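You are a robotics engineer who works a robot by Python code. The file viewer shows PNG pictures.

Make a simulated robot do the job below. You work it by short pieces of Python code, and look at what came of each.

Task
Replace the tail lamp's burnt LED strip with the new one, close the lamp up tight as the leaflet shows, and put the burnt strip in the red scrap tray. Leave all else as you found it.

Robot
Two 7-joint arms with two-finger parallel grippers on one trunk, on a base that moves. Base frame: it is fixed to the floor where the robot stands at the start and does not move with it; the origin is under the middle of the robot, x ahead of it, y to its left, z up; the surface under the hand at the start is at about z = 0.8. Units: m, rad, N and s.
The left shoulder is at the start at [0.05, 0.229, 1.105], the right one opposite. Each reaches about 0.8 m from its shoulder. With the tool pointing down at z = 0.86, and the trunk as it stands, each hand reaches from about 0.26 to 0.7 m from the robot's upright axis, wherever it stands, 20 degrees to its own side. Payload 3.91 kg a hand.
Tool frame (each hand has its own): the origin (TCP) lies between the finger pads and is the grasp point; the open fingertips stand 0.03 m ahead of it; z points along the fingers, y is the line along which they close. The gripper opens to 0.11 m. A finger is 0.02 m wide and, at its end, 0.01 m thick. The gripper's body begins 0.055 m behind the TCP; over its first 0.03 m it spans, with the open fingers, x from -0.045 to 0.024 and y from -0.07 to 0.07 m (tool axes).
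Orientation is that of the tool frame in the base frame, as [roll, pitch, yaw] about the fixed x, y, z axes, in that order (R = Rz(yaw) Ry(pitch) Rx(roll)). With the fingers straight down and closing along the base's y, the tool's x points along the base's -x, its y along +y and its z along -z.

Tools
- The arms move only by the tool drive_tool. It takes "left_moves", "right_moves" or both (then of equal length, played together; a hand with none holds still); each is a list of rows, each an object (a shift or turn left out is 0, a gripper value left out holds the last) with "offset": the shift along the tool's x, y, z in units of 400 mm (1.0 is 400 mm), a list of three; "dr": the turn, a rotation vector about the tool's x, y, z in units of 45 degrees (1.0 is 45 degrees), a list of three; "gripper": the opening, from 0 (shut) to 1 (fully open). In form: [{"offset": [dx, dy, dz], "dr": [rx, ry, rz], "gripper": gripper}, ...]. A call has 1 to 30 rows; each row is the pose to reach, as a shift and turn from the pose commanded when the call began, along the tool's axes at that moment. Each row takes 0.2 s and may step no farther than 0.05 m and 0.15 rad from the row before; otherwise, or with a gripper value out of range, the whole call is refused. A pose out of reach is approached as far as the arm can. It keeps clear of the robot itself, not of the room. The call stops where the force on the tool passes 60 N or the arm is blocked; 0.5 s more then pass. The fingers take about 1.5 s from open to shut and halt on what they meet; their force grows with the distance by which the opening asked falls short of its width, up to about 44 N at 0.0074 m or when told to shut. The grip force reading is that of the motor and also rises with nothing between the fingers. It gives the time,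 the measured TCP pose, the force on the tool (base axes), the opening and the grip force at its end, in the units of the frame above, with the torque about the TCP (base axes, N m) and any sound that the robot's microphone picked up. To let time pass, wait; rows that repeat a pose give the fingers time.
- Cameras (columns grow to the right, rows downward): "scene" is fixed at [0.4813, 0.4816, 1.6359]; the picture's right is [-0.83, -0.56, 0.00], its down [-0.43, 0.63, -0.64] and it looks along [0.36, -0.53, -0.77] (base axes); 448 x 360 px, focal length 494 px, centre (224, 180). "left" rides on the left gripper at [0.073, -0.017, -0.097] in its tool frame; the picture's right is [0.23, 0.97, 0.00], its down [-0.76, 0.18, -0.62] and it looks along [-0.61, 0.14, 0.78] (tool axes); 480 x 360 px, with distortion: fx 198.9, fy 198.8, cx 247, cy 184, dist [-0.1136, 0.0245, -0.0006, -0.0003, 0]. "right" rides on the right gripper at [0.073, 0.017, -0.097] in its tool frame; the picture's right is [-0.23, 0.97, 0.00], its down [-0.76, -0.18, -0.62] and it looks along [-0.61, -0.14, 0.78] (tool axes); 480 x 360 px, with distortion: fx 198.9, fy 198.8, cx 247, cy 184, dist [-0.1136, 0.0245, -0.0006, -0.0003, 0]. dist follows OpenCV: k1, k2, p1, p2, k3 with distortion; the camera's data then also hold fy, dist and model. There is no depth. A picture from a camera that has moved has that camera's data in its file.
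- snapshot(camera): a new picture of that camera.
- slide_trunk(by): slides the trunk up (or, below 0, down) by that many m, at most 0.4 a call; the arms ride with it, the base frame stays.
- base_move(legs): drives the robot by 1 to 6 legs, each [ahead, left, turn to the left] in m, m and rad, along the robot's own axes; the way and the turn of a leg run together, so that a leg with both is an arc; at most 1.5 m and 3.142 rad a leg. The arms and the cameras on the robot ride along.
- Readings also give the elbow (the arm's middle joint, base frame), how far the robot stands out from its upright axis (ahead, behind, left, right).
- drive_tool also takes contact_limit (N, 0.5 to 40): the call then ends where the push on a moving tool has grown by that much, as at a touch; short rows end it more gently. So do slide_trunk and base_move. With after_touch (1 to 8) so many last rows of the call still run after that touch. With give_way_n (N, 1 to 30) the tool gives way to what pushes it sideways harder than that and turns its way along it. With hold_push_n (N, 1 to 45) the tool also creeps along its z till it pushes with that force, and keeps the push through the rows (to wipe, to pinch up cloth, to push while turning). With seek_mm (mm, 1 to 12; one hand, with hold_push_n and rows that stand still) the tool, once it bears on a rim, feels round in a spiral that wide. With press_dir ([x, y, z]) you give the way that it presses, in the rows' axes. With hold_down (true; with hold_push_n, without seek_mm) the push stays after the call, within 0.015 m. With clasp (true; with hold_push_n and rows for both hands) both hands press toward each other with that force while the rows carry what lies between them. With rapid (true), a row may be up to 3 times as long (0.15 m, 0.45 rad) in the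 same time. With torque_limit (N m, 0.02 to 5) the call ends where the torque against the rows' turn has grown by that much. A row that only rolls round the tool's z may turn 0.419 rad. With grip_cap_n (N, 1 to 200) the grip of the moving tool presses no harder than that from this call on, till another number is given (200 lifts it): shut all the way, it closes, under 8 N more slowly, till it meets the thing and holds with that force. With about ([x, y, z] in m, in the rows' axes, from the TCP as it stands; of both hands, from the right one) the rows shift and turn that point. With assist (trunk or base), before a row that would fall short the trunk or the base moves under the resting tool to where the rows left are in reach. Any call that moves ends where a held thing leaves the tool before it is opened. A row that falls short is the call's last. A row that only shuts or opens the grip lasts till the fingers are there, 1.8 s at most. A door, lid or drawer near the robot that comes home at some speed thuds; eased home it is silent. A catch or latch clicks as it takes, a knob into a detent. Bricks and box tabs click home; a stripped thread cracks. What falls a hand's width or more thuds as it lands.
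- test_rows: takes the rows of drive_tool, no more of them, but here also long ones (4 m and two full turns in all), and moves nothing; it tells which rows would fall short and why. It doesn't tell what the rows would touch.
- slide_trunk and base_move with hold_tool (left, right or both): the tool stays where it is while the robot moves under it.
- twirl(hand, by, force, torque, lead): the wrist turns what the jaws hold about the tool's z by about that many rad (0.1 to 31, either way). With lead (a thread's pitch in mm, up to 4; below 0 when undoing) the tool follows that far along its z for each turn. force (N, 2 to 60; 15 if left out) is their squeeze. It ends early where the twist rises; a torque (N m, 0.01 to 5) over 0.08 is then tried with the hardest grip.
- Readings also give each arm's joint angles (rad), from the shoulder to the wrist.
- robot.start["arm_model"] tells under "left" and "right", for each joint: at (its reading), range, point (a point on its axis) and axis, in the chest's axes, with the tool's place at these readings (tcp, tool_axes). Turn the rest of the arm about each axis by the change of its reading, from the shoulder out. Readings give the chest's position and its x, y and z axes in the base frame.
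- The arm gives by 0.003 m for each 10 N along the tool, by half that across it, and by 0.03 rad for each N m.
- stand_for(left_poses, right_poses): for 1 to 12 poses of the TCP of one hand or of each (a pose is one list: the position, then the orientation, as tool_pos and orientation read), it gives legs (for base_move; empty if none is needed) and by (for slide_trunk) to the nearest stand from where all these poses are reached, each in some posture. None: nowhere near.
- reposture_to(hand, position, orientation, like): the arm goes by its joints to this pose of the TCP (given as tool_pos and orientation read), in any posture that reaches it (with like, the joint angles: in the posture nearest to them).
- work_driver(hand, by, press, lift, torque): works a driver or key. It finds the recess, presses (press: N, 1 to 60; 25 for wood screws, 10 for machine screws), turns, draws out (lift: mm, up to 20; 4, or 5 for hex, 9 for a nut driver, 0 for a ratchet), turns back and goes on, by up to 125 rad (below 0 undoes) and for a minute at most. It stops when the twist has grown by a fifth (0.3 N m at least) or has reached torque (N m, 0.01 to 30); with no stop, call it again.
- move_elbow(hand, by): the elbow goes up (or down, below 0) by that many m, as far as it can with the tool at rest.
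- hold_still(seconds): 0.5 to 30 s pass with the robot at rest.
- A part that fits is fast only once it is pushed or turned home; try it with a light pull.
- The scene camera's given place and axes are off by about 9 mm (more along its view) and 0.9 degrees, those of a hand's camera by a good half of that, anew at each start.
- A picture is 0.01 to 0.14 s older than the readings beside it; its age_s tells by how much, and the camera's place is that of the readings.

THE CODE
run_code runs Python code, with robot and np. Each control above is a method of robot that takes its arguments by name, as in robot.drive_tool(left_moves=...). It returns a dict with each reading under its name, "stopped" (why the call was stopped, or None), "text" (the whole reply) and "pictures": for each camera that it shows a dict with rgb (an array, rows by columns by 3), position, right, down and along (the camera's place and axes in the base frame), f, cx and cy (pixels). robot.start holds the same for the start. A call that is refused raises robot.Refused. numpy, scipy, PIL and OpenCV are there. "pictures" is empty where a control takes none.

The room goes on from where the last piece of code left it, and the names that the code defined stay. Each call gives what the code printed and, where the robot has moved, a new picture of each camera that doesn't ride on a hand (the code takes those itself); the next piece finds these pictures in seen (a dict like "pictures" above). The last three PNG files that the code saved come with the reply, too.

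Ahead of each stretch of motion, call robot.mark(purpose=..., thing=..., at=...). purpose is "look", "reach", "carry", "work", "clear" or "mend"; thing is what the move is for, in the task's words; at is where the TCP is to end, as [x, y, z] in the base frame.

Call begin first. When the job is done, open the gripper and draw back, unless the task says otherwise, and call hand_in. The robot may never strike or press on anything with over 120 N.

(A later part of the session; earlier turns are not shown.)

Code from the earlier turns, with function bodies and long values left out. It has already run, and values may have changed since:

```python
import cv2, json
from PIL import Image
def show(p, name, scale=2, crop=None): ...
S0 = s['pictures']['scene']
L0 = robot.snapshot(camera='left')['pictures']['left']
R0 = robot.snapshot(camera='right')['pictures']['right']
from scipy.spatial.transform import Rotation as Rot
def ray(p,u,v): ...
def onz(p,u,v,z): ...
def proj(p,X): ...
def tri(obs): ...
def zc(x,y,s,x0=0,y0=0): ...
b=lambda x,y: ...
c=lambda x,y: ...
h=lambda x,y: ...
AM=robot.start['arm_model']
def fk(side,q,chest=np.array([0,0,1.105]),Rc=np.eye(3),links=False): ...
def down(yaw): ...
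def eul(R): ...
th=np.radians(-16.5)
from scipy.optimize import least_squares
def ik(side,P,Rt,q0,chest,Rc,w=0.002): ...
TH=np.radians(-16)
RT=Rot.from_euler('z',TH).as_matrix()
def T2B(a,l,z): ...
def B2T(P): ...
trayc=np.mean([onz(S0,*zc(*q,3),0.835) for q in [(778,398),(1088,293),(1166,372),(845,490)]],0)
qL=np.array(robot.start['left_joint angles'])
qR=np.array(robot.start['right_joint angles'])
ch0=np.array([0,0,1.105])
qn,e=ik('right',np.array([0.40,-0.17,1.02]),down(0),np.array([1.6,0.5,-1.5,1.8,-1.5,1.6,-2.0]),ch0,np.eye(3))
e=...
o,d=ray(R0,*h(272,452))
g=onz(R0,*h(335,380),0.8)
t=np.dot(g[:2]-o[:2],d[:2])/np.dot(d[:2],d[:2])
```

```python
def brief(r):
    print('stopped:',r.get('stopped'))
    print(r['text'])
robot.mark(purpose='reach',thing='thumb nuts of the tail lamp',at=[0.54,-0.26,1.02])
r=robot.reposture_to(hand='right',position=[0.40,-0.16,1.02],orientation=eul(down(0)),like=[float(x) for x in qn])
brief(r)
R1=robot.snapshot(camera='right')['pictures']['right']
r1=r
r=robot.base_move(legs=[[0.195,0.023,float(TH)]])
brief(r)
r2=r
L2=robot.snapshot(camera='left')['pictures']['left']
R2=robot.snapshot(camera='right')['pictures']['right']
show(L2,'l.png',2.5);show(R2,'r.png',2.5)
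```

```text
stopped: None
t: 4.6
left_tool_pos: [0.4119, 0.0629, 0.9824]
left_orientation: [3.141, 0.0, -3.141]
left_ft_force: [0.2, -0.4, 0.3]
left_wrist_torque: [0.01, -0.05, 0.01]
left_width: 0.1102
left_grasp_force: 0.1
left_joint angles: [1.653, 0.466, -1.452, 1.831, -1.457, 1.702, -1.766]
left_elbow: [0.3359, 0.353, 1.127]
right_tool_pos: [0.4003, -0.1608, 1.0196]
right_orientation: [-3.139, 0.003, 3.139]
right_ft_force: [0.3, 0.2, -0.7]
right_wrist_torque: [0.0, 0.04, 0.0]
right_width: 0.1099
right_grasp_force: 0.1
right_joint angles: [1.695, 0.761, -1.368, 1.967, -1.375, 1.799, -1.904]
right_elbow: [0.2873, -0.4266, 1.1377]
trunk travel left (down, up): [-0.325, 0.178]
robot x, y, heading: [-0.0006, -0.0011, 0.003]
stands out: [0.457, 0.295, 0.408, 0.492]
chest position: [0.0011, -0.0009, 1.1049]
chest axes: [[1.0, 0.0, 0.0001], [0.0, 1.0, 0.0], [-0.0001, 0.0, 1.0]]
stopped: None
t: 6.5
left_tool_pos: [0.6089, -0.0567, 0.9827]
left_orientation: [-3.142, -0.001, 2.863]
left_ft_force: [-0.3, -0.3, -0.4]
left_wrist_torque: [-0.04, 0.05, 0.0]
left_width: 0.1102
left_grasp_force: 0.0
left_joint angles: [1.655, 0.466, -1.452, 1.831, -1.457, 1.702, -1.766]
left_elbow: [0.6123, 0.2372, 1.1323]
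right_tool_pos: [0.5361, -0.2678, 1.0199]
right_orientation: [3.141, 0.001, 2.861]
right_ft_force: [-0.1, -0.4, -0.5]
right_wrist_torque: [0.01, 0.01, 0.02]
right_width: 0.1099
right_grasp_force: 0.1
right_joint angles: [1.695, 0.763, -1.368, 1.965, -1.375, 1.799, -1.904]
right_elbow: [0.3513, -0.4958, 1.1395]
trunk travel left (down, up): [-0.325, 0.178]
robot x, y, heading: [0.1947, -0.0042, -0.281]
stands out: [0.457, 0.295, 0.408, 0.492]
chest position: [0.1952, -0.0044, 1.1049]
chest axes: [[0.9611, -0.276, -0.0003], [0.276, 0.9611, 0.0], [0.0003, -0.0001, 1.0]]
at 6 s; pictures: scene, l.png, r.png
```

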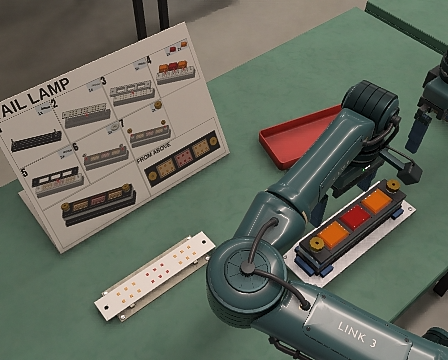

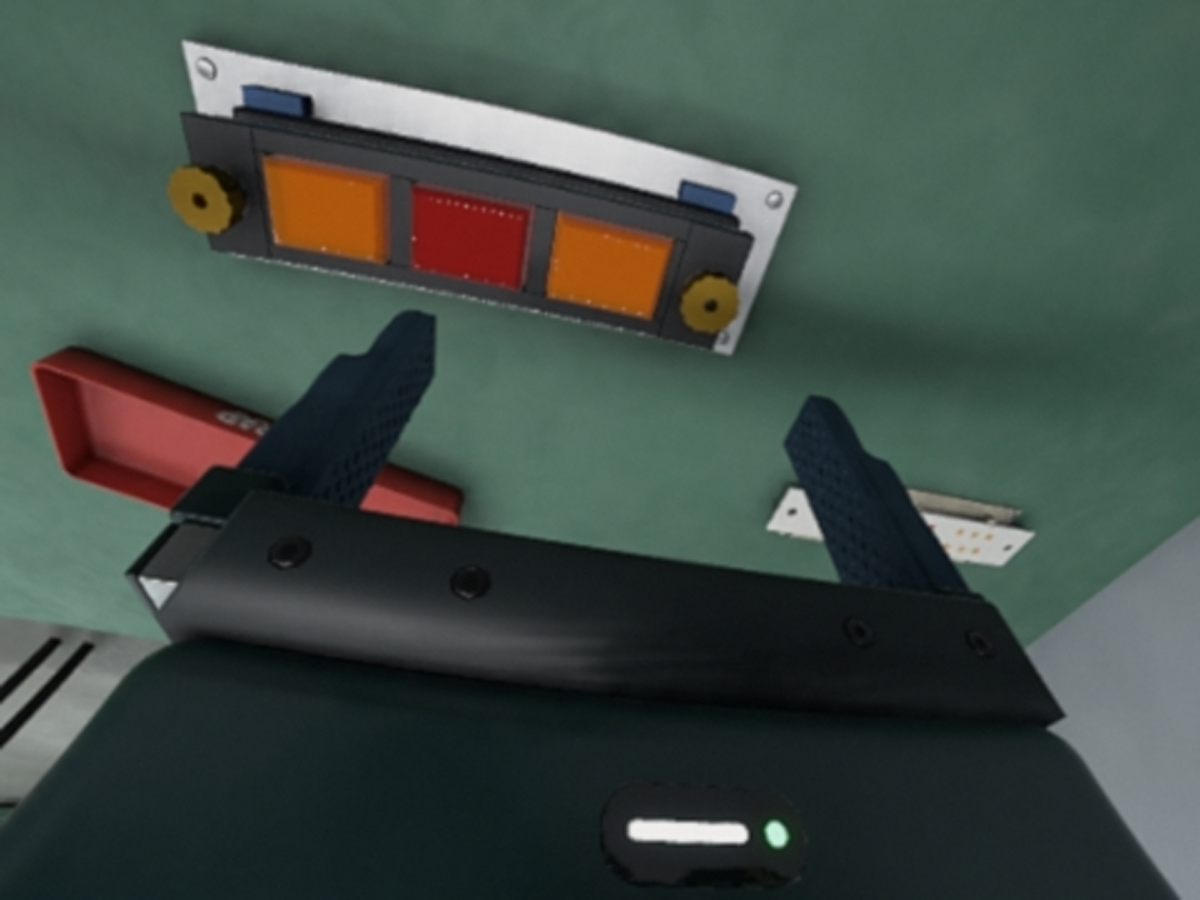

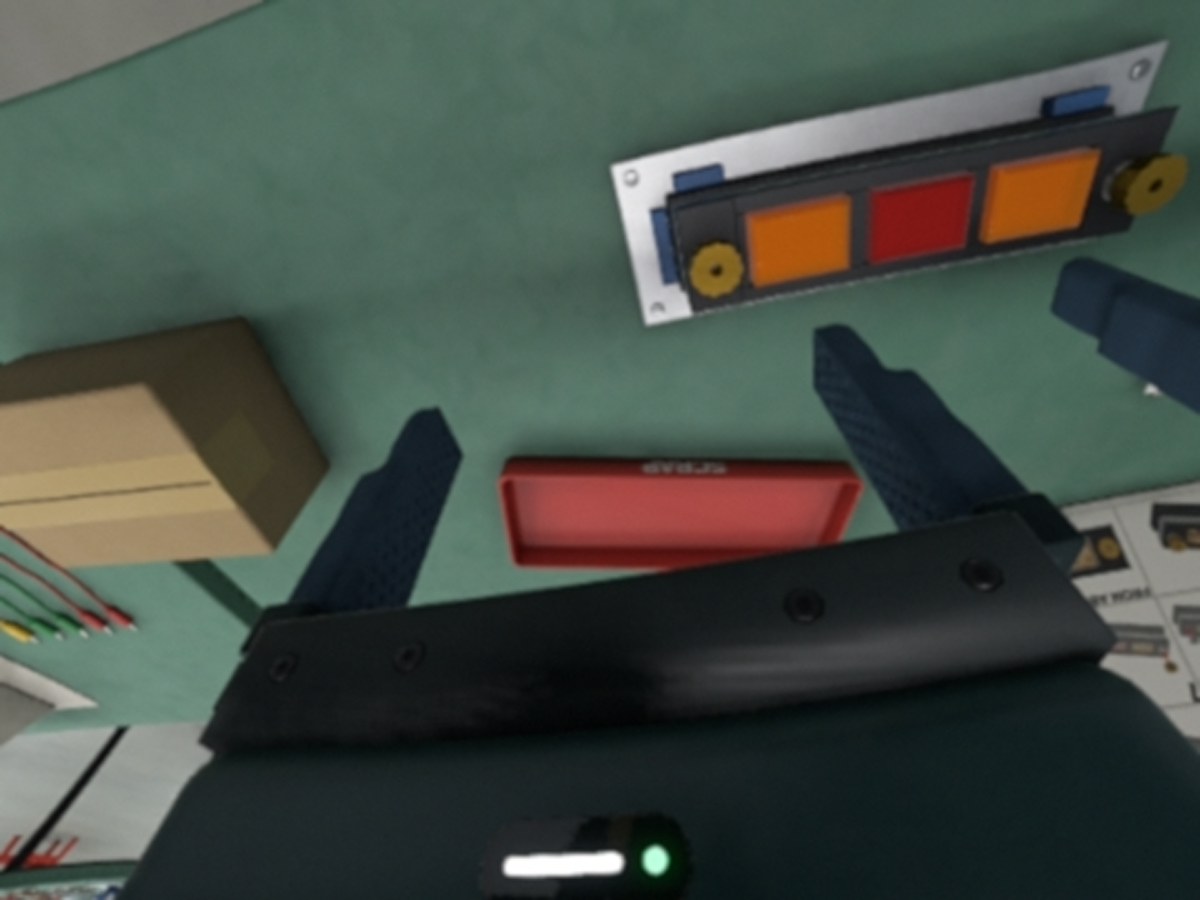

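```python
def snap(cam,n=4):
    ps=[robot.snapshot(camera=cam)['pictures'][cam] for i in range(n)]
    p=dict(ps[-1]); p['rgb']=np.round(np.mean([q['rgb'].astype(float) for q in ps],0)).astype(np.uint8); return p
L2=snap('left');R2=snap('right')
def zoom(p,name,crop,scale,gam=1.0,pts=None,grid=10):
    im=p['rgb'] if isinstance(p,dict) else p
    x0,y0,x1,y1=crop
    im=im[y0:y1,x0:x1]
    if gam!=1: im=(255*(im/255.)**gam).astype(np.uint8)
    im=np.ascontiguousarray(cv2.resize(im,None,fx=scale,fy=scale,interpolation=cv2.INTER_CUBIC))
    if grid:
        for x in range((x0//grid+1)*grid,x1,grid):
            X=int((x-x0+0.5)*scale); cv2.line(im,(X,0),(X,8),(255,255,0),1); cv2.putText(im,str(x),(X-12,20),0,0.4,(255,255,0),1)
        for y in range((y0//grid+1)*grid,y1,grid):
            Y=int((y-y0+0.5)*scale); cv2.line(im,(0,Y),(8,Y),(255,255,0),1); cv2.putText(im,str(y),(10,Y+4),0,0.4,(255,255,0),1)
    if pts is not None:
        for u,v in np.atleast_2d(pts):
            if abs(u)<2000 and abs(v)<2000: cv2.circle(im,(int(round((u-x0+0.5)*scale-0.5)),int(round((v-y0+0.5)*scale-0.5))),2,(0,255,255),-1)
    if name: Image.fromarray(im).save(name)
    return im
zoom(L2,'a.png',(60,10,330,150),5,0.7)
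zoom(R2,'b.png',(235,5,480,140),6,0.7)
zoom(R1,'c.png',(160,120,400,230),6,0.7)
```

```text
at 6 s; pictures: a.png, b.png, c.png
```

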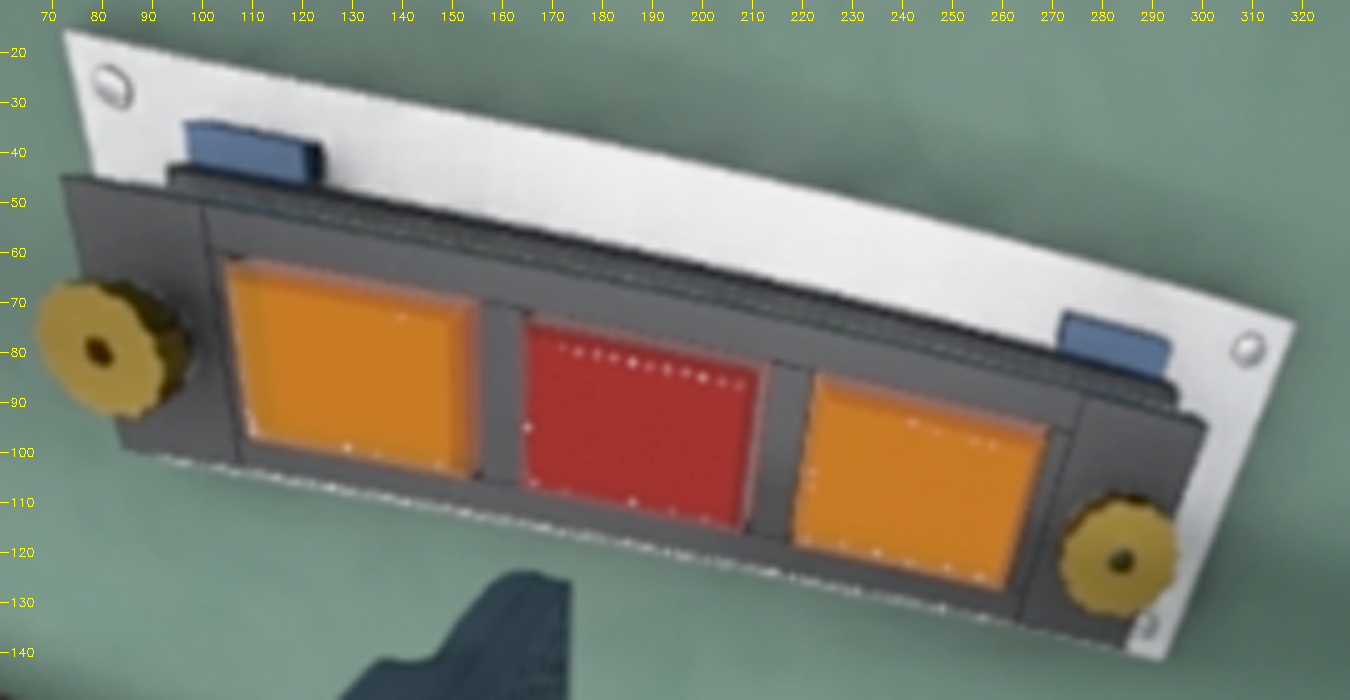

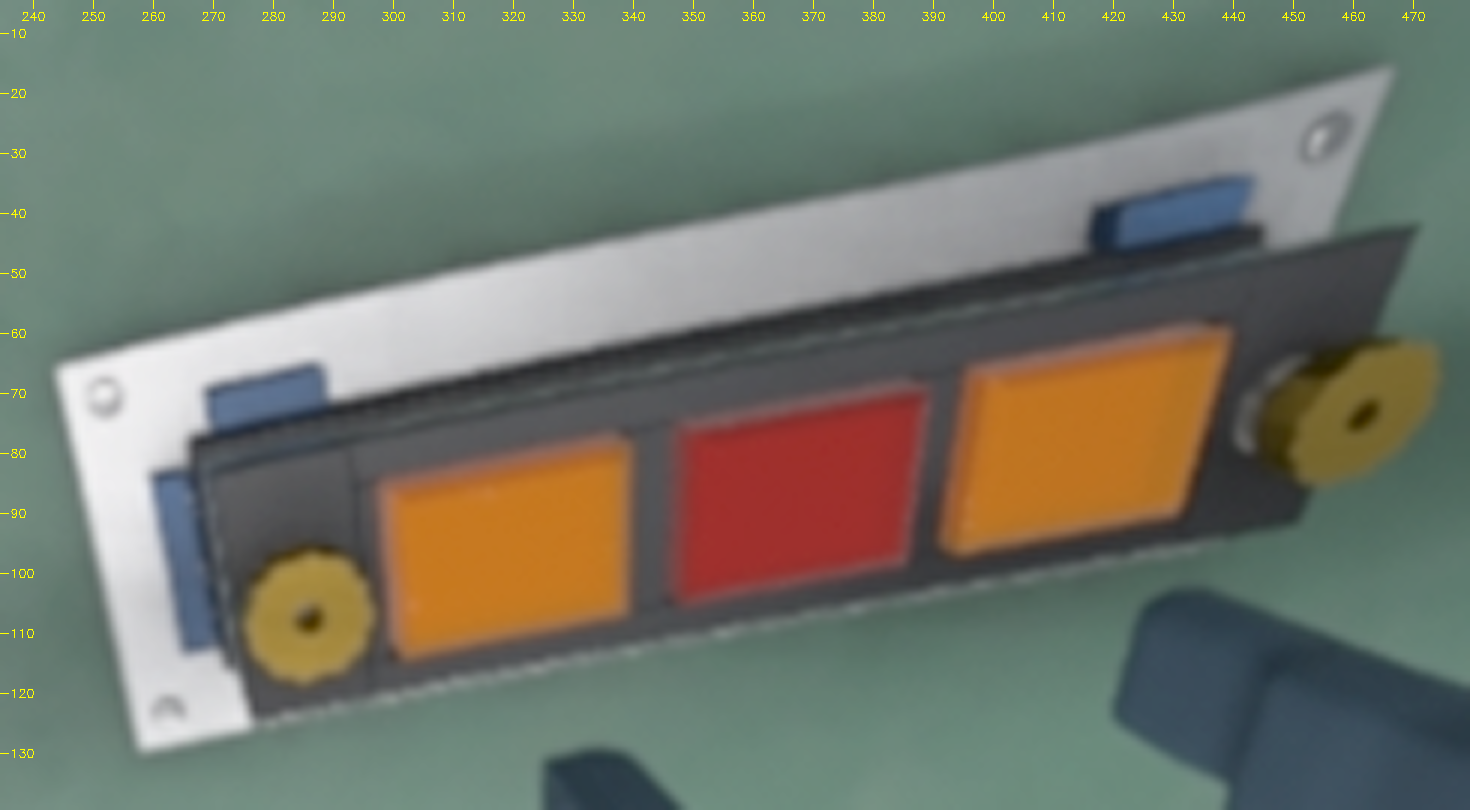

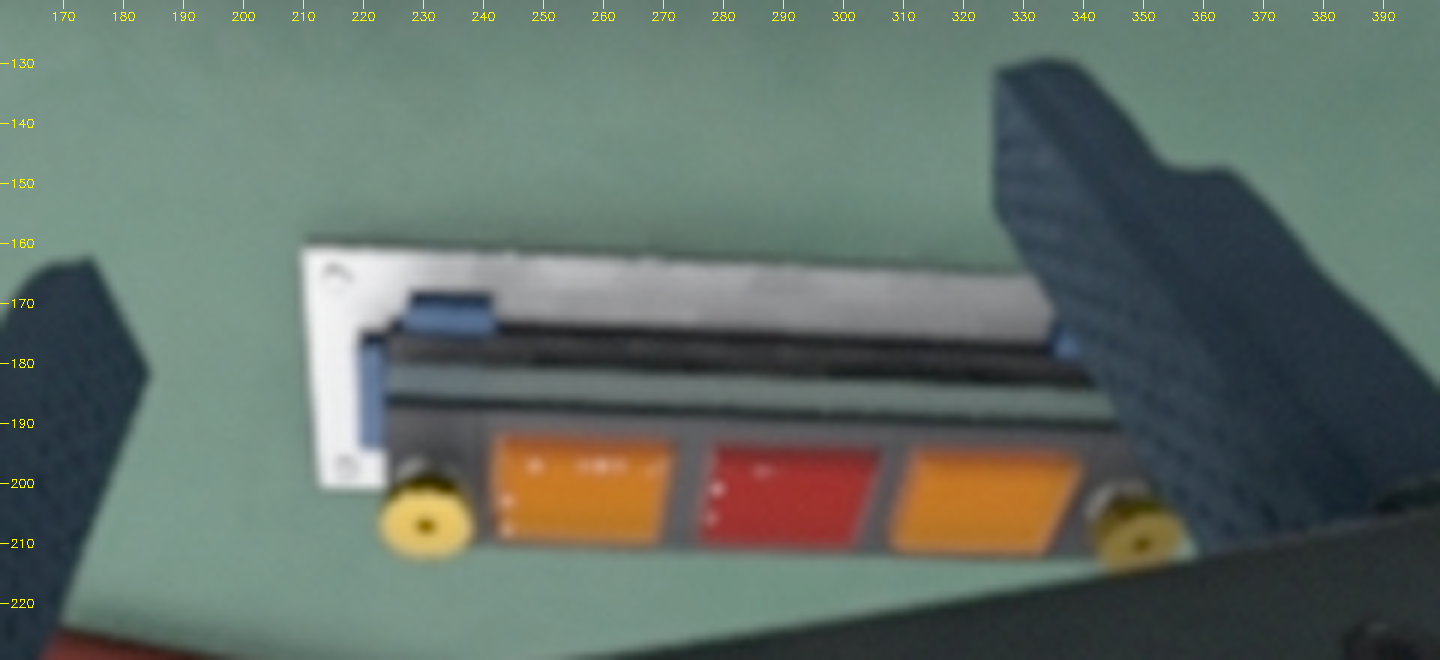

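```python
V={'S0':('scene',S0),'L0':('left',L0),'R0':('right',R0),'R1':('right',R1),'L2':('left',L2),'R2':('right',R2)}
OBS=[]
def add(view,scale,x0,y0,**pts):
    for k,(x,y) in pts.items(): OBS.append((view,k,)+zc(x,y,scale,x0,y0))
add('S0',8,270,165,nR=(988,155),nL=(377,624),pNR=(1170,357),pNL=(360,1025),pFL=(62,733),bNR=(1094,241),bFR=(918,111),bFL=(236,626),bNL=(412,783))
add('S0',8,85,220,hR=(951,175),hL=(171,700),sNL=(177,808),sFL=(72,660),sFR=(934,88),sNR=(1047,210))
add('L0',6,0,100,nR=(186,449),pNR=(207,95),pNL=(1271,526),bNR=(174,303))
add('R0',7,255,130,nR=(291,434),pNR=(121,121),pNL=(1119,184),pFR=(82,413),bNL=(1101,338),bNR=(240,300))
add('R0',2.5,0,0,sNL=(1187,550),sFL=(1162,579))
add('R1',6,160,120,nR=(426,525),nL=(1142,544),pNR=(302,248),pFR=(320,489))
add('L2',5,60,10,nR=(99,352),nL=(1121,561),pNR=(63,30),pNL=(1297,324),pFL=(1164,661),bNR=(61,177),bFR=(123,449),bNL=(1208,425),bFL=(1125,650))
add('L2',2.5,0,0,hR=(792,512),hL=(1008,548),sNL=(1035,533),sFL=(1003,566),sFR=(767,528))
add('R2',6,235,5,nR=(309,618),nL=(1363,414),pNR=(54,367),pNL=(1395,65),pFR=(138,753),bNL=(1420,226),bFL=(1300,522),bFR=(254,724),bNR=(209,477))
CAL={k:np.zeros(6) for k in ('scene','left','right')}
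def corr(p,cal,dv=np.zeros(6)):
    Rm=np.stack([p['right'],p['down'],p['along']],1); U,_,Vt=np.linalg.svd(Rm); Rm=U@Vt
    q=dict(p); q['position']=np.array(p['position'])+Rm@cal[:3]+dv[:3]
    R2_=Rot.from_rotvec(dv[3:]).as_matrix()@Rm@Rot.from_rotvec(cal[3:]).as_matrix()
    q['right'],q['down'],q['along']=R2_.T
    return q
PT={}
def bundle(extra=None,verbose=True):
    global CAL,PT,DV
    names=sorted({o[1] for o in OBS if sum(1 for q in OBS if q[1]==o[1])>1})
    vs=list(V)
    X0=[PT[n] if n in PT else tri([(corr(V[o[0]][1],CAL[V[o[0]][0]]),o[2],o[3]) for o in OBS if o[1]==n])[0] for n in names]
    x0=np.r_[CAL['scene'],CAL['left'],CAL['right'],np.zeros(6*len(vs)),np.ravel(X0)]
    def un(x):
        cal=dict(scene=x[:6],left=x[6:12],right=x[12:18]); dv={v:x[18+6*i:24+6*i] for i,v in enumerate(vs)}
        P=dict(zip(names,x[18+6*len(vs):].reshape(-1,3))); return cal,dv,P
    def f(x,rep=False):
        cal,dv,P=un(x); cams={v:corr(V[v][1],cal[V[v][0]],dv[v]) for v in vs}; res=[]
        for v in vs:
            ob=[o for o in OBS if o[0]==v and o[1] in P]
            if not ob: continue
            e=proj(cams[v],np.array([P[o[1]] for o in ob]))-np.array([o[2:4] for o in ob]); res.append(e.ravel()/0.35)
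            if rep:
                for o,ee in zip(ob,e):
                    if np.abs(ee).max()>0.6: print('  res',v,o[1],ee.round(2))
        res.append(cal['scene']/np.array([.006,.006,.009,.01,.01,.01]))
        for k in ('left','right'): res.append(cal[k]/np.array([.003,.003,.004,.006,.006,.006]))
        for v in vs: res.append(dv[v]/(np.array([.0005]*3+[.0015]*3) if V[v][0]!='scene' else 1e-5))
        if extra: res.append(np.ravel(extra(cal,P)))
        return np.concatenate(res)
    r=least_squares(f,x0,loss='soft_l1',f_scale=2,x_scale=0.001)
    CAL,DV,PT=un(r.x)
    if verbose:
        f(r.x,True); print('cost',r.cost,len(r.fun),len(r.x))
        C=np.linalg.inv(r.jac.T@r.jac); sd=np.sqrt(np.diag(C))
        for i,k in enumerate(('scene','left','right')): print(k,CAL[k],sd[6*i:6*i+6])
        for i,n in enumerate(names): print(n,'T',B2T(PT[n]),sd[18+6*len(vs)+3*i:][:3])
def ex(cal,P):
    e=[(P['nR'][2]-P['nL'][2])/0.0005]
    for k in ('pNL','pFL','pFR'): e.append((P[k][2]-P['pNR'][2])/0.0003)
    for k in ('bNL','bFL','bFR'): e.append((P[k][2]-P['bNR'][2])/0.0003)
    for k in ('hL','sNL','sFL','sFR'): e.append((P[k][2]-P['hR'][2])/0.0003)
    return e
bundle(ex)
def cam(v): return corr(V[v][1],CAL[V[v][0]],DV.get(v,np.zeros(6)))
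a=zoom(L2,None,(150,110,190,160),12,0.6);b_=zoom(L2,None,(305,145,345,195),12,0.6)
c_=zoom(R2,None,(155,150,195,200),12,0.6);d_=zoom(R2,None,(315,115,355,165),12,0.6)
Image.fromarray(np.vstack([np.hstack([a,b_]),np.hstack([c_,d_])])).save('a.png')
```

```text
res S0 bFL [-0.01 -0.83]
  res L0 pNL [-0.08  0.66]
  res R0 sNL [0.47 0.82]
  res R0 sFL [-0.39 -0.82]
cost 26.647648861329813 171 99
scene [-0.0006 -0.0022  0.0066 -0.011  -0.0048 -0.0165] [0.0042 0.0045 0.0053 0.0048 0.0043 0.0036]
left [ 0.0004  0.0017  0.0009 -0.0053  0.0013  0.0021] [0.0021 0.0021 0.0026 0.0038 0.0028 0.0029]
right [-0.001  -0.001  -0.0004  0.0063  0.0051  0.0009] [0.0018 0.002  0.0025 0.0033 0.0029 0.003 ]
bFL T [0.6272 0.1686 0.8522] [0.0025 0.0023 0.0028]
bFR T [ 0.6271 -0.0758  0.8524] [0.0021 0.0019 0.0028]
bNL T [0.5714 0.1682 0.8523] [0.0024 0.0023 0.0028]
bNR T [ 0.572  -0.0764  0.8523] [0.002  0.0018 0.0028]
hL T [0.7615 0.5086 0.809 ] [0.004  0.0037 0.0033]
hR T [0.7616 0.29   0.809 ] [0.0034 0.0028 0.0033]
nL T [0.5994 0.1545 0.871 ] [0.0024 0.0023 0.0028]
nR T [ 0.5993 -0.0624  0.8711] [0.0021 0.0019 0.0028]
pFL T [0.6494 0.1971 0.8026] [0.0028 0.0025 0.0029]
pFR T [ 0.6503 -0.1044  0.8027] [0.0023 0.0019 0.0029]
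pNL T [0.5497 0.1969 0.8026] [0.0025 0.0024 0.0029]
pNR T [ 0.5502 -0.1045  0.8026] [0.002  0.0018 0.0029]
sFL T [0.7836 0.5214 0.8093] [0.0042 0.0037 0.0033]
sFR T [0.7836 0.2781 0.809 ] [0.0035 0.0028 0.0033]
sNL T [0.739  0.5201 0.8088] [0.004  0.0037 0.0033]
at 6 s; pictures: a.png
```

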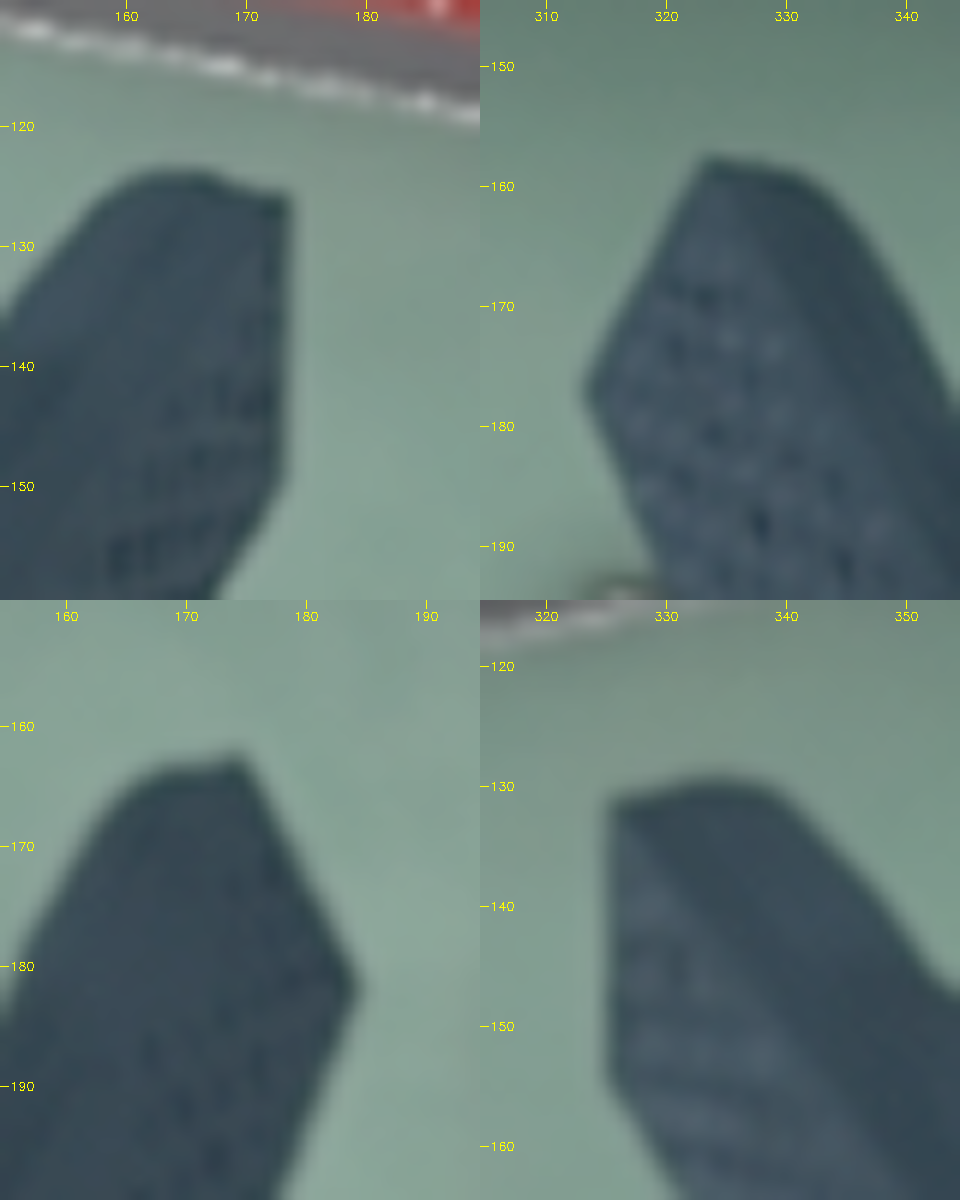

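```python
def pose(r,side): return np.array(r[side+'_tool_pos']),Rot.from_euler('xyz',r[side+'_orientation']).as_matrix()
def intool(p,P,R):
    return R.T@(np.array(p['position'])-P), R.T@np.stack([p['right'],p['down'],p['along']],1)
for p,r,sd in [(L0,robot.start,'left'),(L2,r2,'left'),(R0,robot.start,'right'),(R1,r1,'right'),(R2,r2,'right')]:
    t,Rm=intool(p,*pose(r,sd)); print(sd,t,Rm.T.ravel())
    P,Rr=fk(sd,r[sd+'_joint angles'],np.array(r['chest position']),np.array(r['chest axes']).T)
    print('   fk-read',P-pose(r,sd)[0], 'cam in fk',intool(p,P,Rr)[0])
print([robot.snapshot(camera='left')['pictures']['left']['position'] for i in range(3)])
print(r2['left_tool_pos'],r2['left_orientation'],type(r2['left_tool_pos']))
```

```text
left [ 0.0732 -0.0158 -0.0983] [ 0.2265  0.974   0.0006 -0.7621  0.1776 -0.6226 -0.6066  0.1406  0.7825]
   fk-read [ 0.0005 -0.0012 -0.0004] cam in fk [ 0.0737 -0.0148 -0.0987]
left [ 0.0732 -0.0173 -0.097 ] [ 0.2265  0.974   0.0004 -0.7612  0.1773 -0.6239 -0.6078  0.1408  0.7816]
   fk-read [-0.001  -0.0009  0.    ] cam in fk [ 0.0724 -0.0165 -0.0971]
right [ 0.0726  0.0184 -0.0992] [-0.2273  0.9738 -0.0015 -0.762  -0.1788 -0.6225 -0.6064 -0.1405  0.7827]
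   fk-read [ 0.0004 -0.0003  0.0002] cam in fk [ 0.0733  0.0188 -0.0988]
right [ 0.0719  0.0176 -0.0968] [-0.2269  0.9739 -0.0025 -0.762  -0.1791 -0.6224 -0.6065 -0.1393  0.7828]
   fk-read [0.0006 0.0001 0.0007] cam in fk [ 0.0724  0.0179 -0.096 ]
right [ 0.0722  0.0172 -0.0964] [-0.2276  0.9738  0.0009 -0.7608 -0.1773 -0.6242 -0.6077 -0.1428  0.7811]
   fk-read [-0.0004 -0.0015  0.0003] cam in fk [ 0.0721  0.0186 -0.0961]
[array([ 0.5338, -0.0533,  1.0798]), array([ 0.5338, -0.0533,  1.0798]), array([ 0.5338, -0.0533,  1.0798])]
[0.6089, -0.0567, 0.9827] [-3.142, -0.001, 2.863] <class 'list'>
at 6 s; pictures: none, as the robot has not moved
```

```python
def orth(M): U,_,Vt=np.linalg.svd(M); return U@Vt
NOM={'left':(np.array([0.0728,-0.017,-0.097]),orth(np.array([[0.227,0.9739,0],[-0.7617,0.1777,-0.623],[-0.607,0.1415,0.782]]).T)),
     'right':(np.array([0.0728,0.017,-0.097]),orth(np.array([[-0.227,0.9739,0],[-0.7617,-0.1777,-0.623],[-0.607,-0.1415,0.782]]).T))}
def fuse(p,r,side):
    t,Rn=NOM[side]; P,R=pose(r,side)
    Rc=orth(np.stack([p['right'],p['down'],p['along']],1))@Rn.T
    Rf=orth(R+Rc); Pf=0.55*P+0.45*(np.array(p['position'])-Rf@t)
    q=dict(p); q['position']=Pf+Rf@t; q['right'],q['down'],q['along']=(Rf@Rn).T; q['P']=Pf;q['R']=Rf;q['side']=side;q['width']=r[side+'_width']
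    return q
for k,(p,r,sd) in dict(L0=(L0,robot.start,'left'),L2=(L2,r2,'left'),R0=(R0,robot.start,'right'),R1=(R1,r1,'right'),R2=(R2,r2,'right')).items():
    V[k]=(sd,fuse(p,r,sd))
def toolcam(side,cal=None):
    t,Rn=NOM[side]; p=dict(V['L0' if side=='left' else 'R0'][1]); p['position']=t; p['right'],p['down'],p['along']=Rn.T
    return corr(p,CAL[side] if cal is None else cal)
FING={'left':[((1,-1),(173.6,125.5)),((-1,-1),(173.2,150)),((1,1),(323,157.5)),((-1,1),(313,177))],
      'right':[((1,-1),(174.7,162)),((-1,-1),(184.5,181.5)),((1,1),(325.2,131)),((-1,1),(325.3,154.3))]}
for sd in FING:
    print(sd,[onz(toolcam(sd),*uv,0.03) for _,uv in FING[sd]])
def ex2(cal,P):
    e=list(ex(cal,P))
    for sd in FING:
        tc=toolcam(sd,cal[sd])
        e+=list((proj(tc,np.array([[0.01*s[0],0.055*s[1],0.03] for s,_ in FING[sd]]))-np.array([uv for _,uv in FING[sd]])).ravel()/0.5)
    return e
bundle(ex2)
for sd in FING:
    print(sd,[onz(toolcam(sd),*uv,0.03) for _,uv in FING[sd]])
```

```text
left [array([ 0.0096, -0.0527,  0.03  ]), array([-0.0098, -0.0528,  0.03  ]), array([0.0091, 0.0575, 0.03  ]), array([-0.0097,  0.0578,  0.03  ])]
right [array([ 0.0098, -0.0539,  0.03  ]), array([-0.0092, -0.0542,  0.03  ]), array([0.0096, 0.057 , 0.03  ]), array([-0.0092,  0.0571,  0.03  ])]
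  res S0 bFL [-0.02 -0.78]
  res L0 pNL [-0.    0.63]
  res R0 sNL [0.41 0.77]
  res R0 sFL [-0.48 -0.9 ]
cost 35.20692119763319 187 99
scene [ 0.0018 -0.0021  0.0099 -0.01   -0.0052 -0.0172] [0.0036 0.0043 0.004  0.0046 0.0041 0.0027]
left [-0.0019  0.0007  0.0006 -0.0075  0.0014  0.0008] [0.0004 0.0006 0.0005 0.0037 0.0023 0.0019]
right [-0.0027 -0.0011  0.0012  0.004   0.0074  0.0005] [0.0004 0.0005 0.0005 0.0029 0.0021 0.002 ]
bFL T [0.6273 0.1664 0.8523] [0.0009 0.0007 0.0009]
bFR T [ 0.6276 -0.0775  0.8525] [0.0008 0.0007 0.0009]
bNL T [0.5716 0.1659 0.8524] [0.0008 0.0007 0.0009]
bNR T [ 0.5725 -0.0781  0.8524] [0.0007 0.0005 0.0009]
hL T [0.7607 0.5054 0.8098] [0.0022 0.0019 0.0015]
hR T [0.7611 0.2876 0.8099] [0.0018 0.0011 0.0015]
nL T [0.5995 0.1523 0.8711] [0.0008 0.0006 0.0008]
nR T [ 0.5997 -0.0642  0.8712] [0.0007 0.0005 0.0008]
pFL T [0.6495 0.1948 0.803 ] [0.0012 0.0009 0.001 ]
pFR T [ 0.6508 -0.1059  0.803 ] [0.0011 0.0008 0.001 ]
pNL T [0.5501 0.1943 0.8029] [0.0009 0.0007 0.001 ]
pNR T [ 0.5509 -0.1061  0.8029] [0.0007 0.0006 0.001 ]
sFL T [0.7826 0.5183 0.8101] [0.0024 0.002  0.0015]
sFR T [0.783  0.2758 0.8098] [0.0019 0.0011 0.0015]
sNL T [0.7382 0.517  0.8097] [0.0022 0.0019 0.0015]
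left [array([ 0.0098, -0.055 ,  0.03  ]), array([-0.0096, -0.0551,  0.03  ]), array([0.0094, 0.0549, 0.03  ]), array([-0.0094,  0.0553,  0.03  ])]
right [array([ 0.0095, -0.055 ,  0.03  ]), array([-0.0094, -0.0553,  0.03  ]), array([0.0094, 0.055 , 0.03  ]), array([-0.0093,  0.0552,  0.03  ])]
at 6 s; pictures: none, as the robot has not moved
```

```python
from scipy.spatial.transform import Slerp
from scipy.interpolate import CubicSpline, PchipInterpolator
CMD={'left':[V['L2'][1]['P'].copy(),down(np.radians(-16.0))],'right':[V['R2'][1]['P'].copy(),down(np.radians(-16.05))]}
GR={'left':1.0,'right':1.0}
LAST=r2
def yawT(R):
    x=-R[:,0]; return np.degrees(np.arctan2(x[1],x[0])-TH)
def tilt(R): return B2T(R[:,2])[:2]
def DT(yaw): return down(TH+np.radians(yaw))
def status(r,sides=('left','right')):
    print('t',r['t'],'stopped:',r['stopped'])
    for s in sides:
        P,R=pose(r,s)
        print(' ',s,'T',B2T(P),'yaw %.2f'%yawT(R),'tilt',tilt(R),'| cmd',B2T(CMD[s][0]),'%.2f'%yawT(CMD[s][1]),'| F',B2T(r[s+'_ft_force']).round(1),'M',B2T(r[s+'_wrist_torque']).round(2),'w',r[s+'_width'],'gf',r[s+'_grasp_force'],'q7',r[s+'_joint angles'][6])
    known=('t:','left_','right_','trunk travel','robot x','stands out','chest ')
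    for l in r['text'].split('\n'):
        if not l.startswith(known) or 'mean' in l: print('  >',l)
def torows(side,poses):
    P0,R0_=CMD[side]; rows=[]
    for P,R,g in poses:
        row={'offset':[float(v) for v in R0_.T@(P-P0)/0.4],'dr':[float(v) for v in Rot.from_matrix(R0_.T@R).as_rotvec()/(np.pi/4)]}
        if g is not None: row['gripper']=float(g)
        rows.append(row)
    return rows
def path(side,wps,n=None,vmax=0.04,wmax=0.13,blend=0.03):
    """wps: list of (T-pos, R or None, grip width or None). corner-rounded polyline, eased."""
    P0,R0_=CMD[side]; Ps=[P0]+[T2B(*w[0]) for w in wps]; Rs=[R0_]; Gs=[GR[side]]
    for w in wps:
        Rs.append(Rs[-1] if w[1] is None else w[1]); Gs.append(Gs[-1] if w[2] is None else w[2]/0.11)
    d=[max(np.linalg.norm(Ps[i+1]-Ps[i])/vmax,Rot.from_matrix(Rs[i].T@Rs[i+1]).magnitude()/wmax,1e-3) for i in range(len(wps))]
    s=np.r_[0,np.cumsum(d)]; L=s[-1]
    if n is None: n=int(np.ceil(L*1.3))+1
    u=np.arange(1,n+1)/n; k=0.22
    e=np.where(u<k,u*u/(2*k),np.where(u>1-k,1-k-(1-u)**2/(2*k),u-k/2))/(1-k)*L
    e=np.clip(e,0,L); e[-1]=L
    sl=Slerp(s,Rot.from_matrix(np.array(Rs))); Ps=np.array(Ps)
    def at(x): return np.array([np.interp(x,s,Ps[:,j]) for j in range(3)])
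    out=[]
    for x in e:
        w=min(blend/vmax,x,L-x)
        P=np.mean([at(x+w*t) for t in np.linspace(-1,1,9)],0)
        g=float(np.interp(x,s,Gs))
        out.append((P,sl(x).as_matrix(),g))
    if all(w[2] is None for w in wps): out=[(P,R,None) for P,R,g in out]
    return out
def drive(left=None,right=None,quiet=False,**kw):
    global LAST
    a={}
    if left and right:
        n=max(len(left),len(right)); left=left+[left[-1]]*(n-len(left)); right=right+[right[-1]]*(n-len(right))
    if left: a['left_moves']=torows('left',left)
    if right: a['right_moves']=torows('right',right)
    r=robot.drive_tool(**a,**kw); LAST=r
    for s,ps in (('left',left),('right',right)):
        if ps:
            gs=[p[2] for p in ps if p[2] is not None]
            if gs: GR[s]=gs[-1]
            if r['stopped'] is None: CMD[s]=[ps[-1][0].copy(),ps[-1][1].copy()]
            else: CMD[s]=[pose(r,s)[0],ps[-1][1].copy() if Rot.from_matrix(ps[-1][1].T@CMD[s][1]).magnitude()<0.01 else pose(r,s)[1]]
    if not quiet: status(r,[s for s,ps in (('left',left),('right',right)) if ps])
    return r
def view(name,side):
    p=fuse(snap(side),LAST,side); V[name]=(side,p); print(name,'fused T',B2T(p['P']),'yaw %.2f'%yawT(p['R']),tilt(p['R'])); return p
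nL=B2T(PT['nL']);nR=B2T(PT['nR'])
robot.mark(purpose='reach',thing='left thumb nut',at=list(T2B(nL[0],nL[1],0.891)))
r=drive(left=path('left',[((nL[0],nL[1],0.915),DT(0),0.046)],n=7))
L3=view('L3','left')
zoom(L3,'a.png',(0,0,480,240),3,0.7,pts=proj(cam('L3'),np.array([PT[k] for k in PT])),grid=20)
zoom(L3,'b.png',(170,70,310,190),9,0.7)
```

```text
t 8.3 stopped: None
  left T [0.5991 0.1517 0.9135] yaw 0.04 tilt [-0.001   0.0004] | cmd [0.5995 0.1523 0.915 ] 0.00 | F [ 0.6 -0.2  0.3] M [-0.02 -0.06  0.  ] w 0.0455 gf 0.0 q7 -1.819
  > left joints allow a turn about the tool's z of: [1.047, -4.712]
L3 fused T [0.5998 0.1517 0.914 ] yaw 0.02 [ 0.0002 -0.0003]
at 8 s; pictures: scene, a.png, b.png
```

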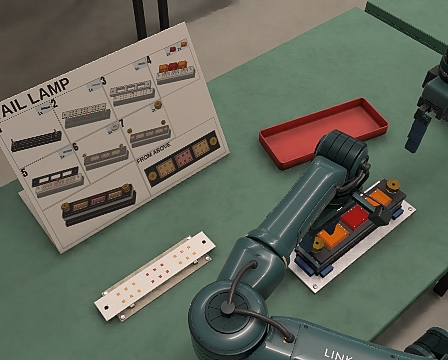

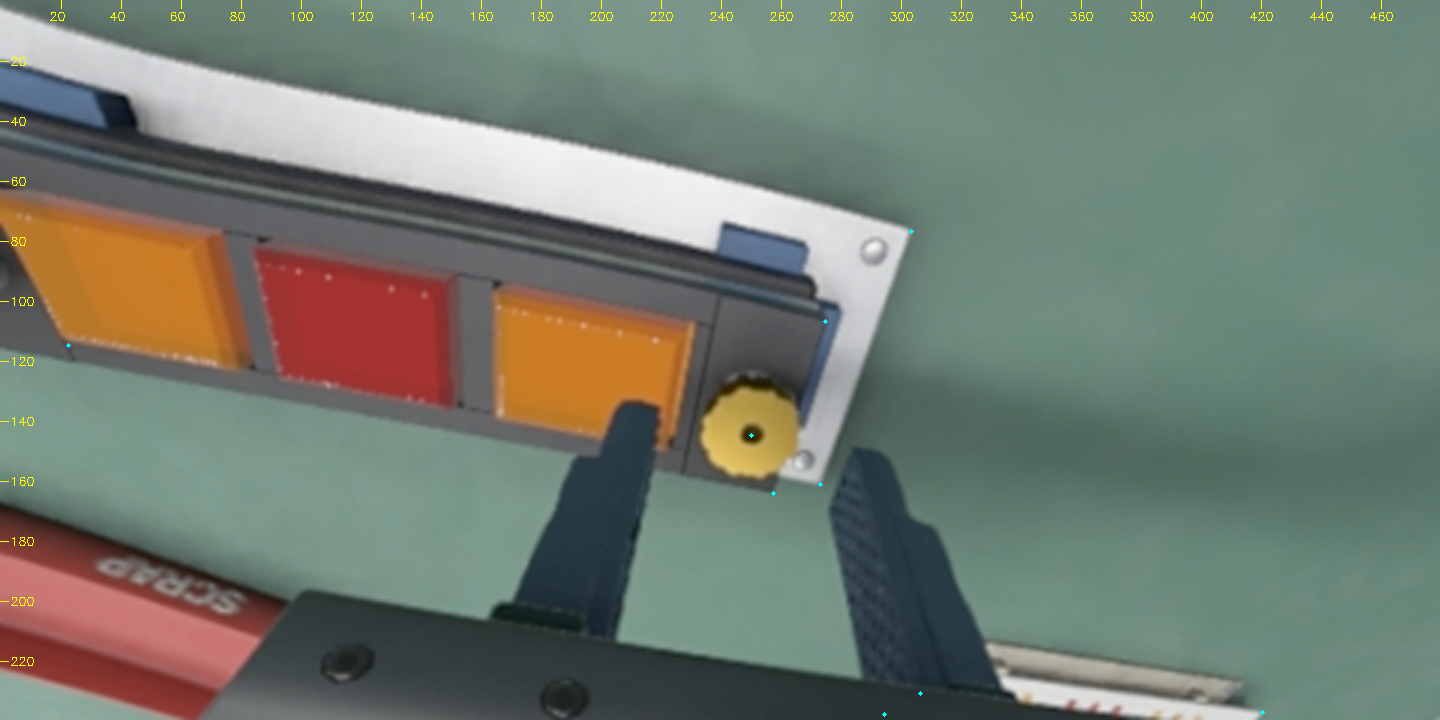

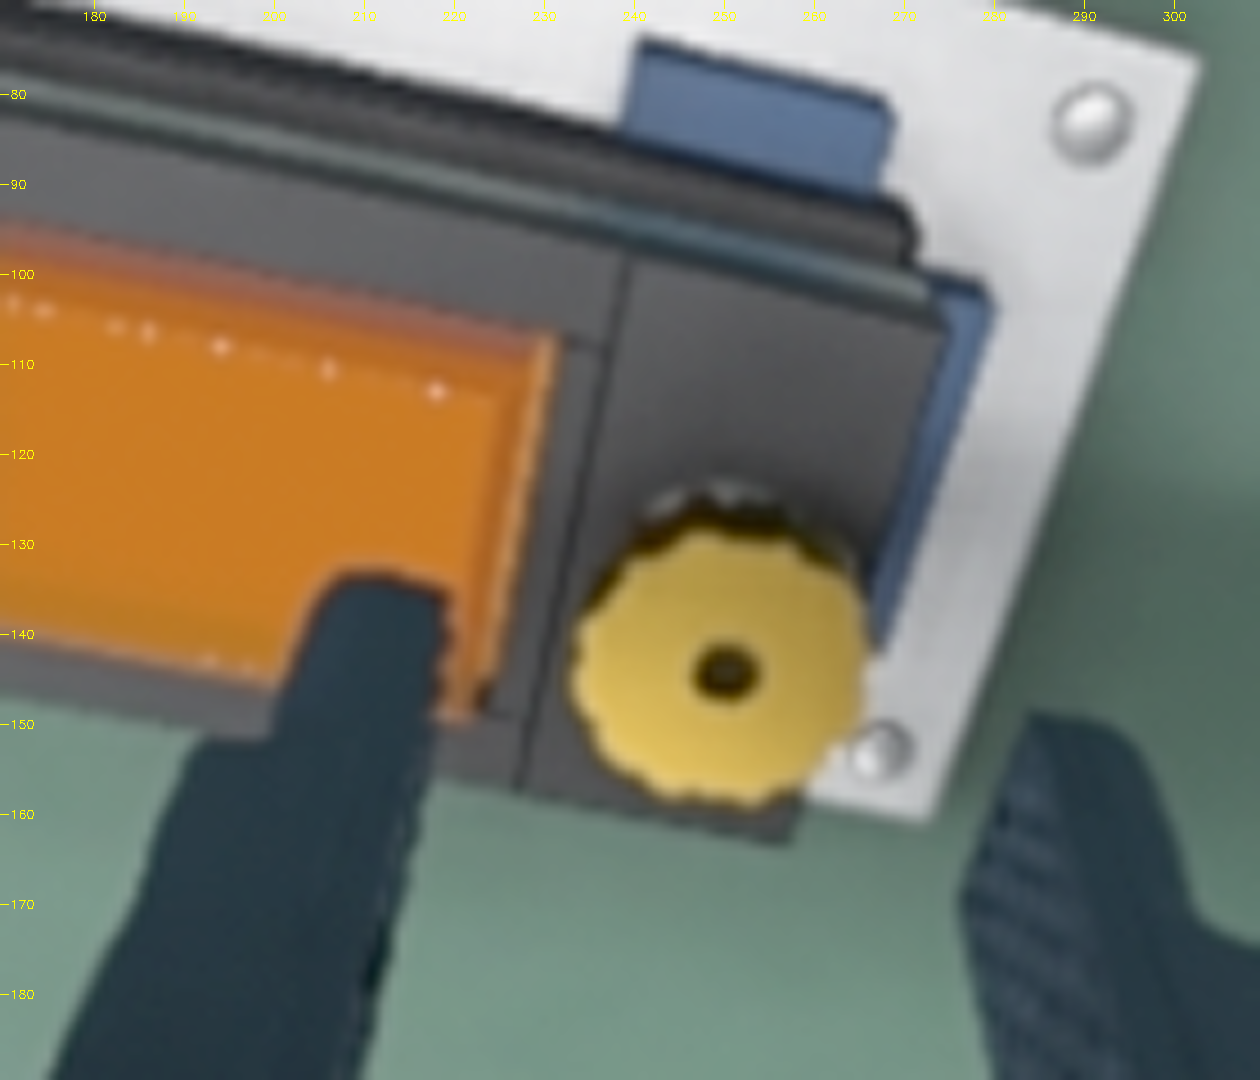

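```python
add('L3',9,170,70,nL=(727,673),pNL=(1204,62),pFL=(931,824),bFL=(790,848),bNL=(950,330))
bundle(ex2,verbose=False)
print({k:B2T(PT[k]) for k in ('nL','nR','bNL','bFL','bNR','bFR')})
def tr(*obs):
    X,e=tri([(cam(v),)+zc(x,y,s,x0,y0) for v,s,x0,y0,x,y in obs]); return B2T(X),e
print('lens top near-left',tr(('L3',9,170,70,560,342),('R2',6,235,5,1233,330),('L2',5,60,10,1048,433)))
print('lens top far-left',tr(('L3',9,170,70,468,722),('R2',6,235,5,1183,515),('L2',5,60,10,1003,592),('R1',6,160,120,1045,555)))
print('right lens top near-right',tr(('L2',5,60,10,222,264),('R2',6,235,5,378,487),('L0',6,0,100,312,402)))
def oz(v,z,u,w): return B2T(onz(cam(v),u,w,z))
print([oz('L3',0.871,*zc(x,y,9,170,70)) for x,y in [(568,655),(868,690),(730,528),(720,808)]])
def box(a0,a1,l0,l1,z): return np.array([T2B(a,l,z) for a,l in [(a0,l0),(a0,l1),(a1,l1),(a1,l0)]])
ims=[]
for v,crop,sc in [('L0',(10,120,110,200),8),('R1',(205,155,305,235),8)]:
    ims.append(zoom(V[v][1],None,crop,sc,0.6,pts=proj(cam(v),np.array([T2B(0.572,-0.078,z) for z in np.arange(0.81,0.861,0.01)]+[T2B(0.572,-0.02,z) for z in np.arange(0.81,0.861,0.01)]))))
Image.fromarray(np.hstack(ims)).save('a.png')
```

```text
{'nL': array([0.5994, 0.1525, 0.8708]), 'nR': array([ 0.5997, -0.0641,  0.871 ]), 'bNL': array([0.5714, 0.1661, 0.8521]), 'bFL': array([0.6272, 0.1665, 0.8521]), 'bNR': array([ 0.5725, -0.0781,  0.8522]), 'bFR': array([ 0.6275, -0.0775,  0.8524])}
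lens top near-left (array([0.5808, 0.1324, 0.8553]), [np.float64(0.0016), np.float64(0.0015), np.float64(0.0008)])
lens top far-left (array([0.6171, 0.1312, 0.8588]), [np.float64(0.0009), np.float64(0.0004), np.float64(0.0003), np.float64(0.0003)])
right lens top near-right (array([ 0.5817, -0.0439,  0.8571]), [np.float64(0.0003), np.float64(0.0016), np.float64(0.0015)])
[array([0.6007, 0.1387, 0.871 ]), array([0.598 , 0.1649, 0.871 ]), array([0.5862, 0.1495, 0.871 ]), array([0.6128, 0.1551, 0.871 ])]
at 8 s; pictures: a.png
```

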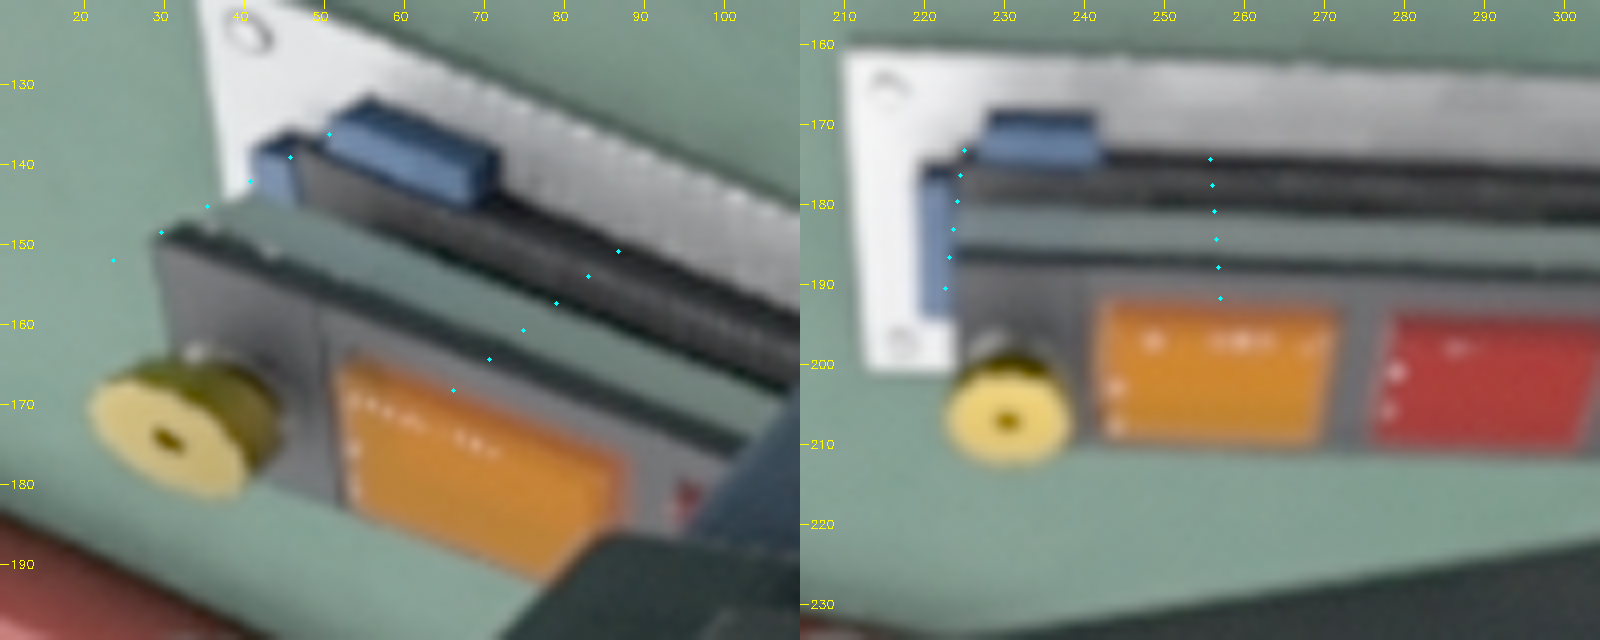

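```python
nL=B2T(PT['nL']);nR=B2T(PT['nR'])
def hold(side,w,n=1): return [(CMD[side][0].copy(),CMD[side][1].copy(),None if w is None else w/0.11)]*n
p=path('left',[((0.5994,0.1527,0.893),DT(0),0.036)],n=4)
p+= [(p[-1][0],p[-1][1],0.0)]
r=drive(left=p,grip_cap_n=30)
L4=view('L4','left')
zoom(L4,'b.png',(170,90,330,210),8,0.7)
```

```text
t 10.1 stopped: None
  left T [0.5989 0.1514 0.8936] yaw 0.04 tilt [-0.001  -0.0016] | cmd [0.5994 0.1527 0.893 ] 0.00 | F [ 0.5 -0.8  2.4] M [0.04 0.05 0.  ] w 0.0241 gf 27.9 q7 -1.822
  > left joints allow a turn about the tool's z of: [1.047, -4.887]
L4 fused T [0.5995 0.1517 0.8939] yaw -0.02 [ 0.0006 -0.0027]
at 10 s; pictures: scene, b.png
```

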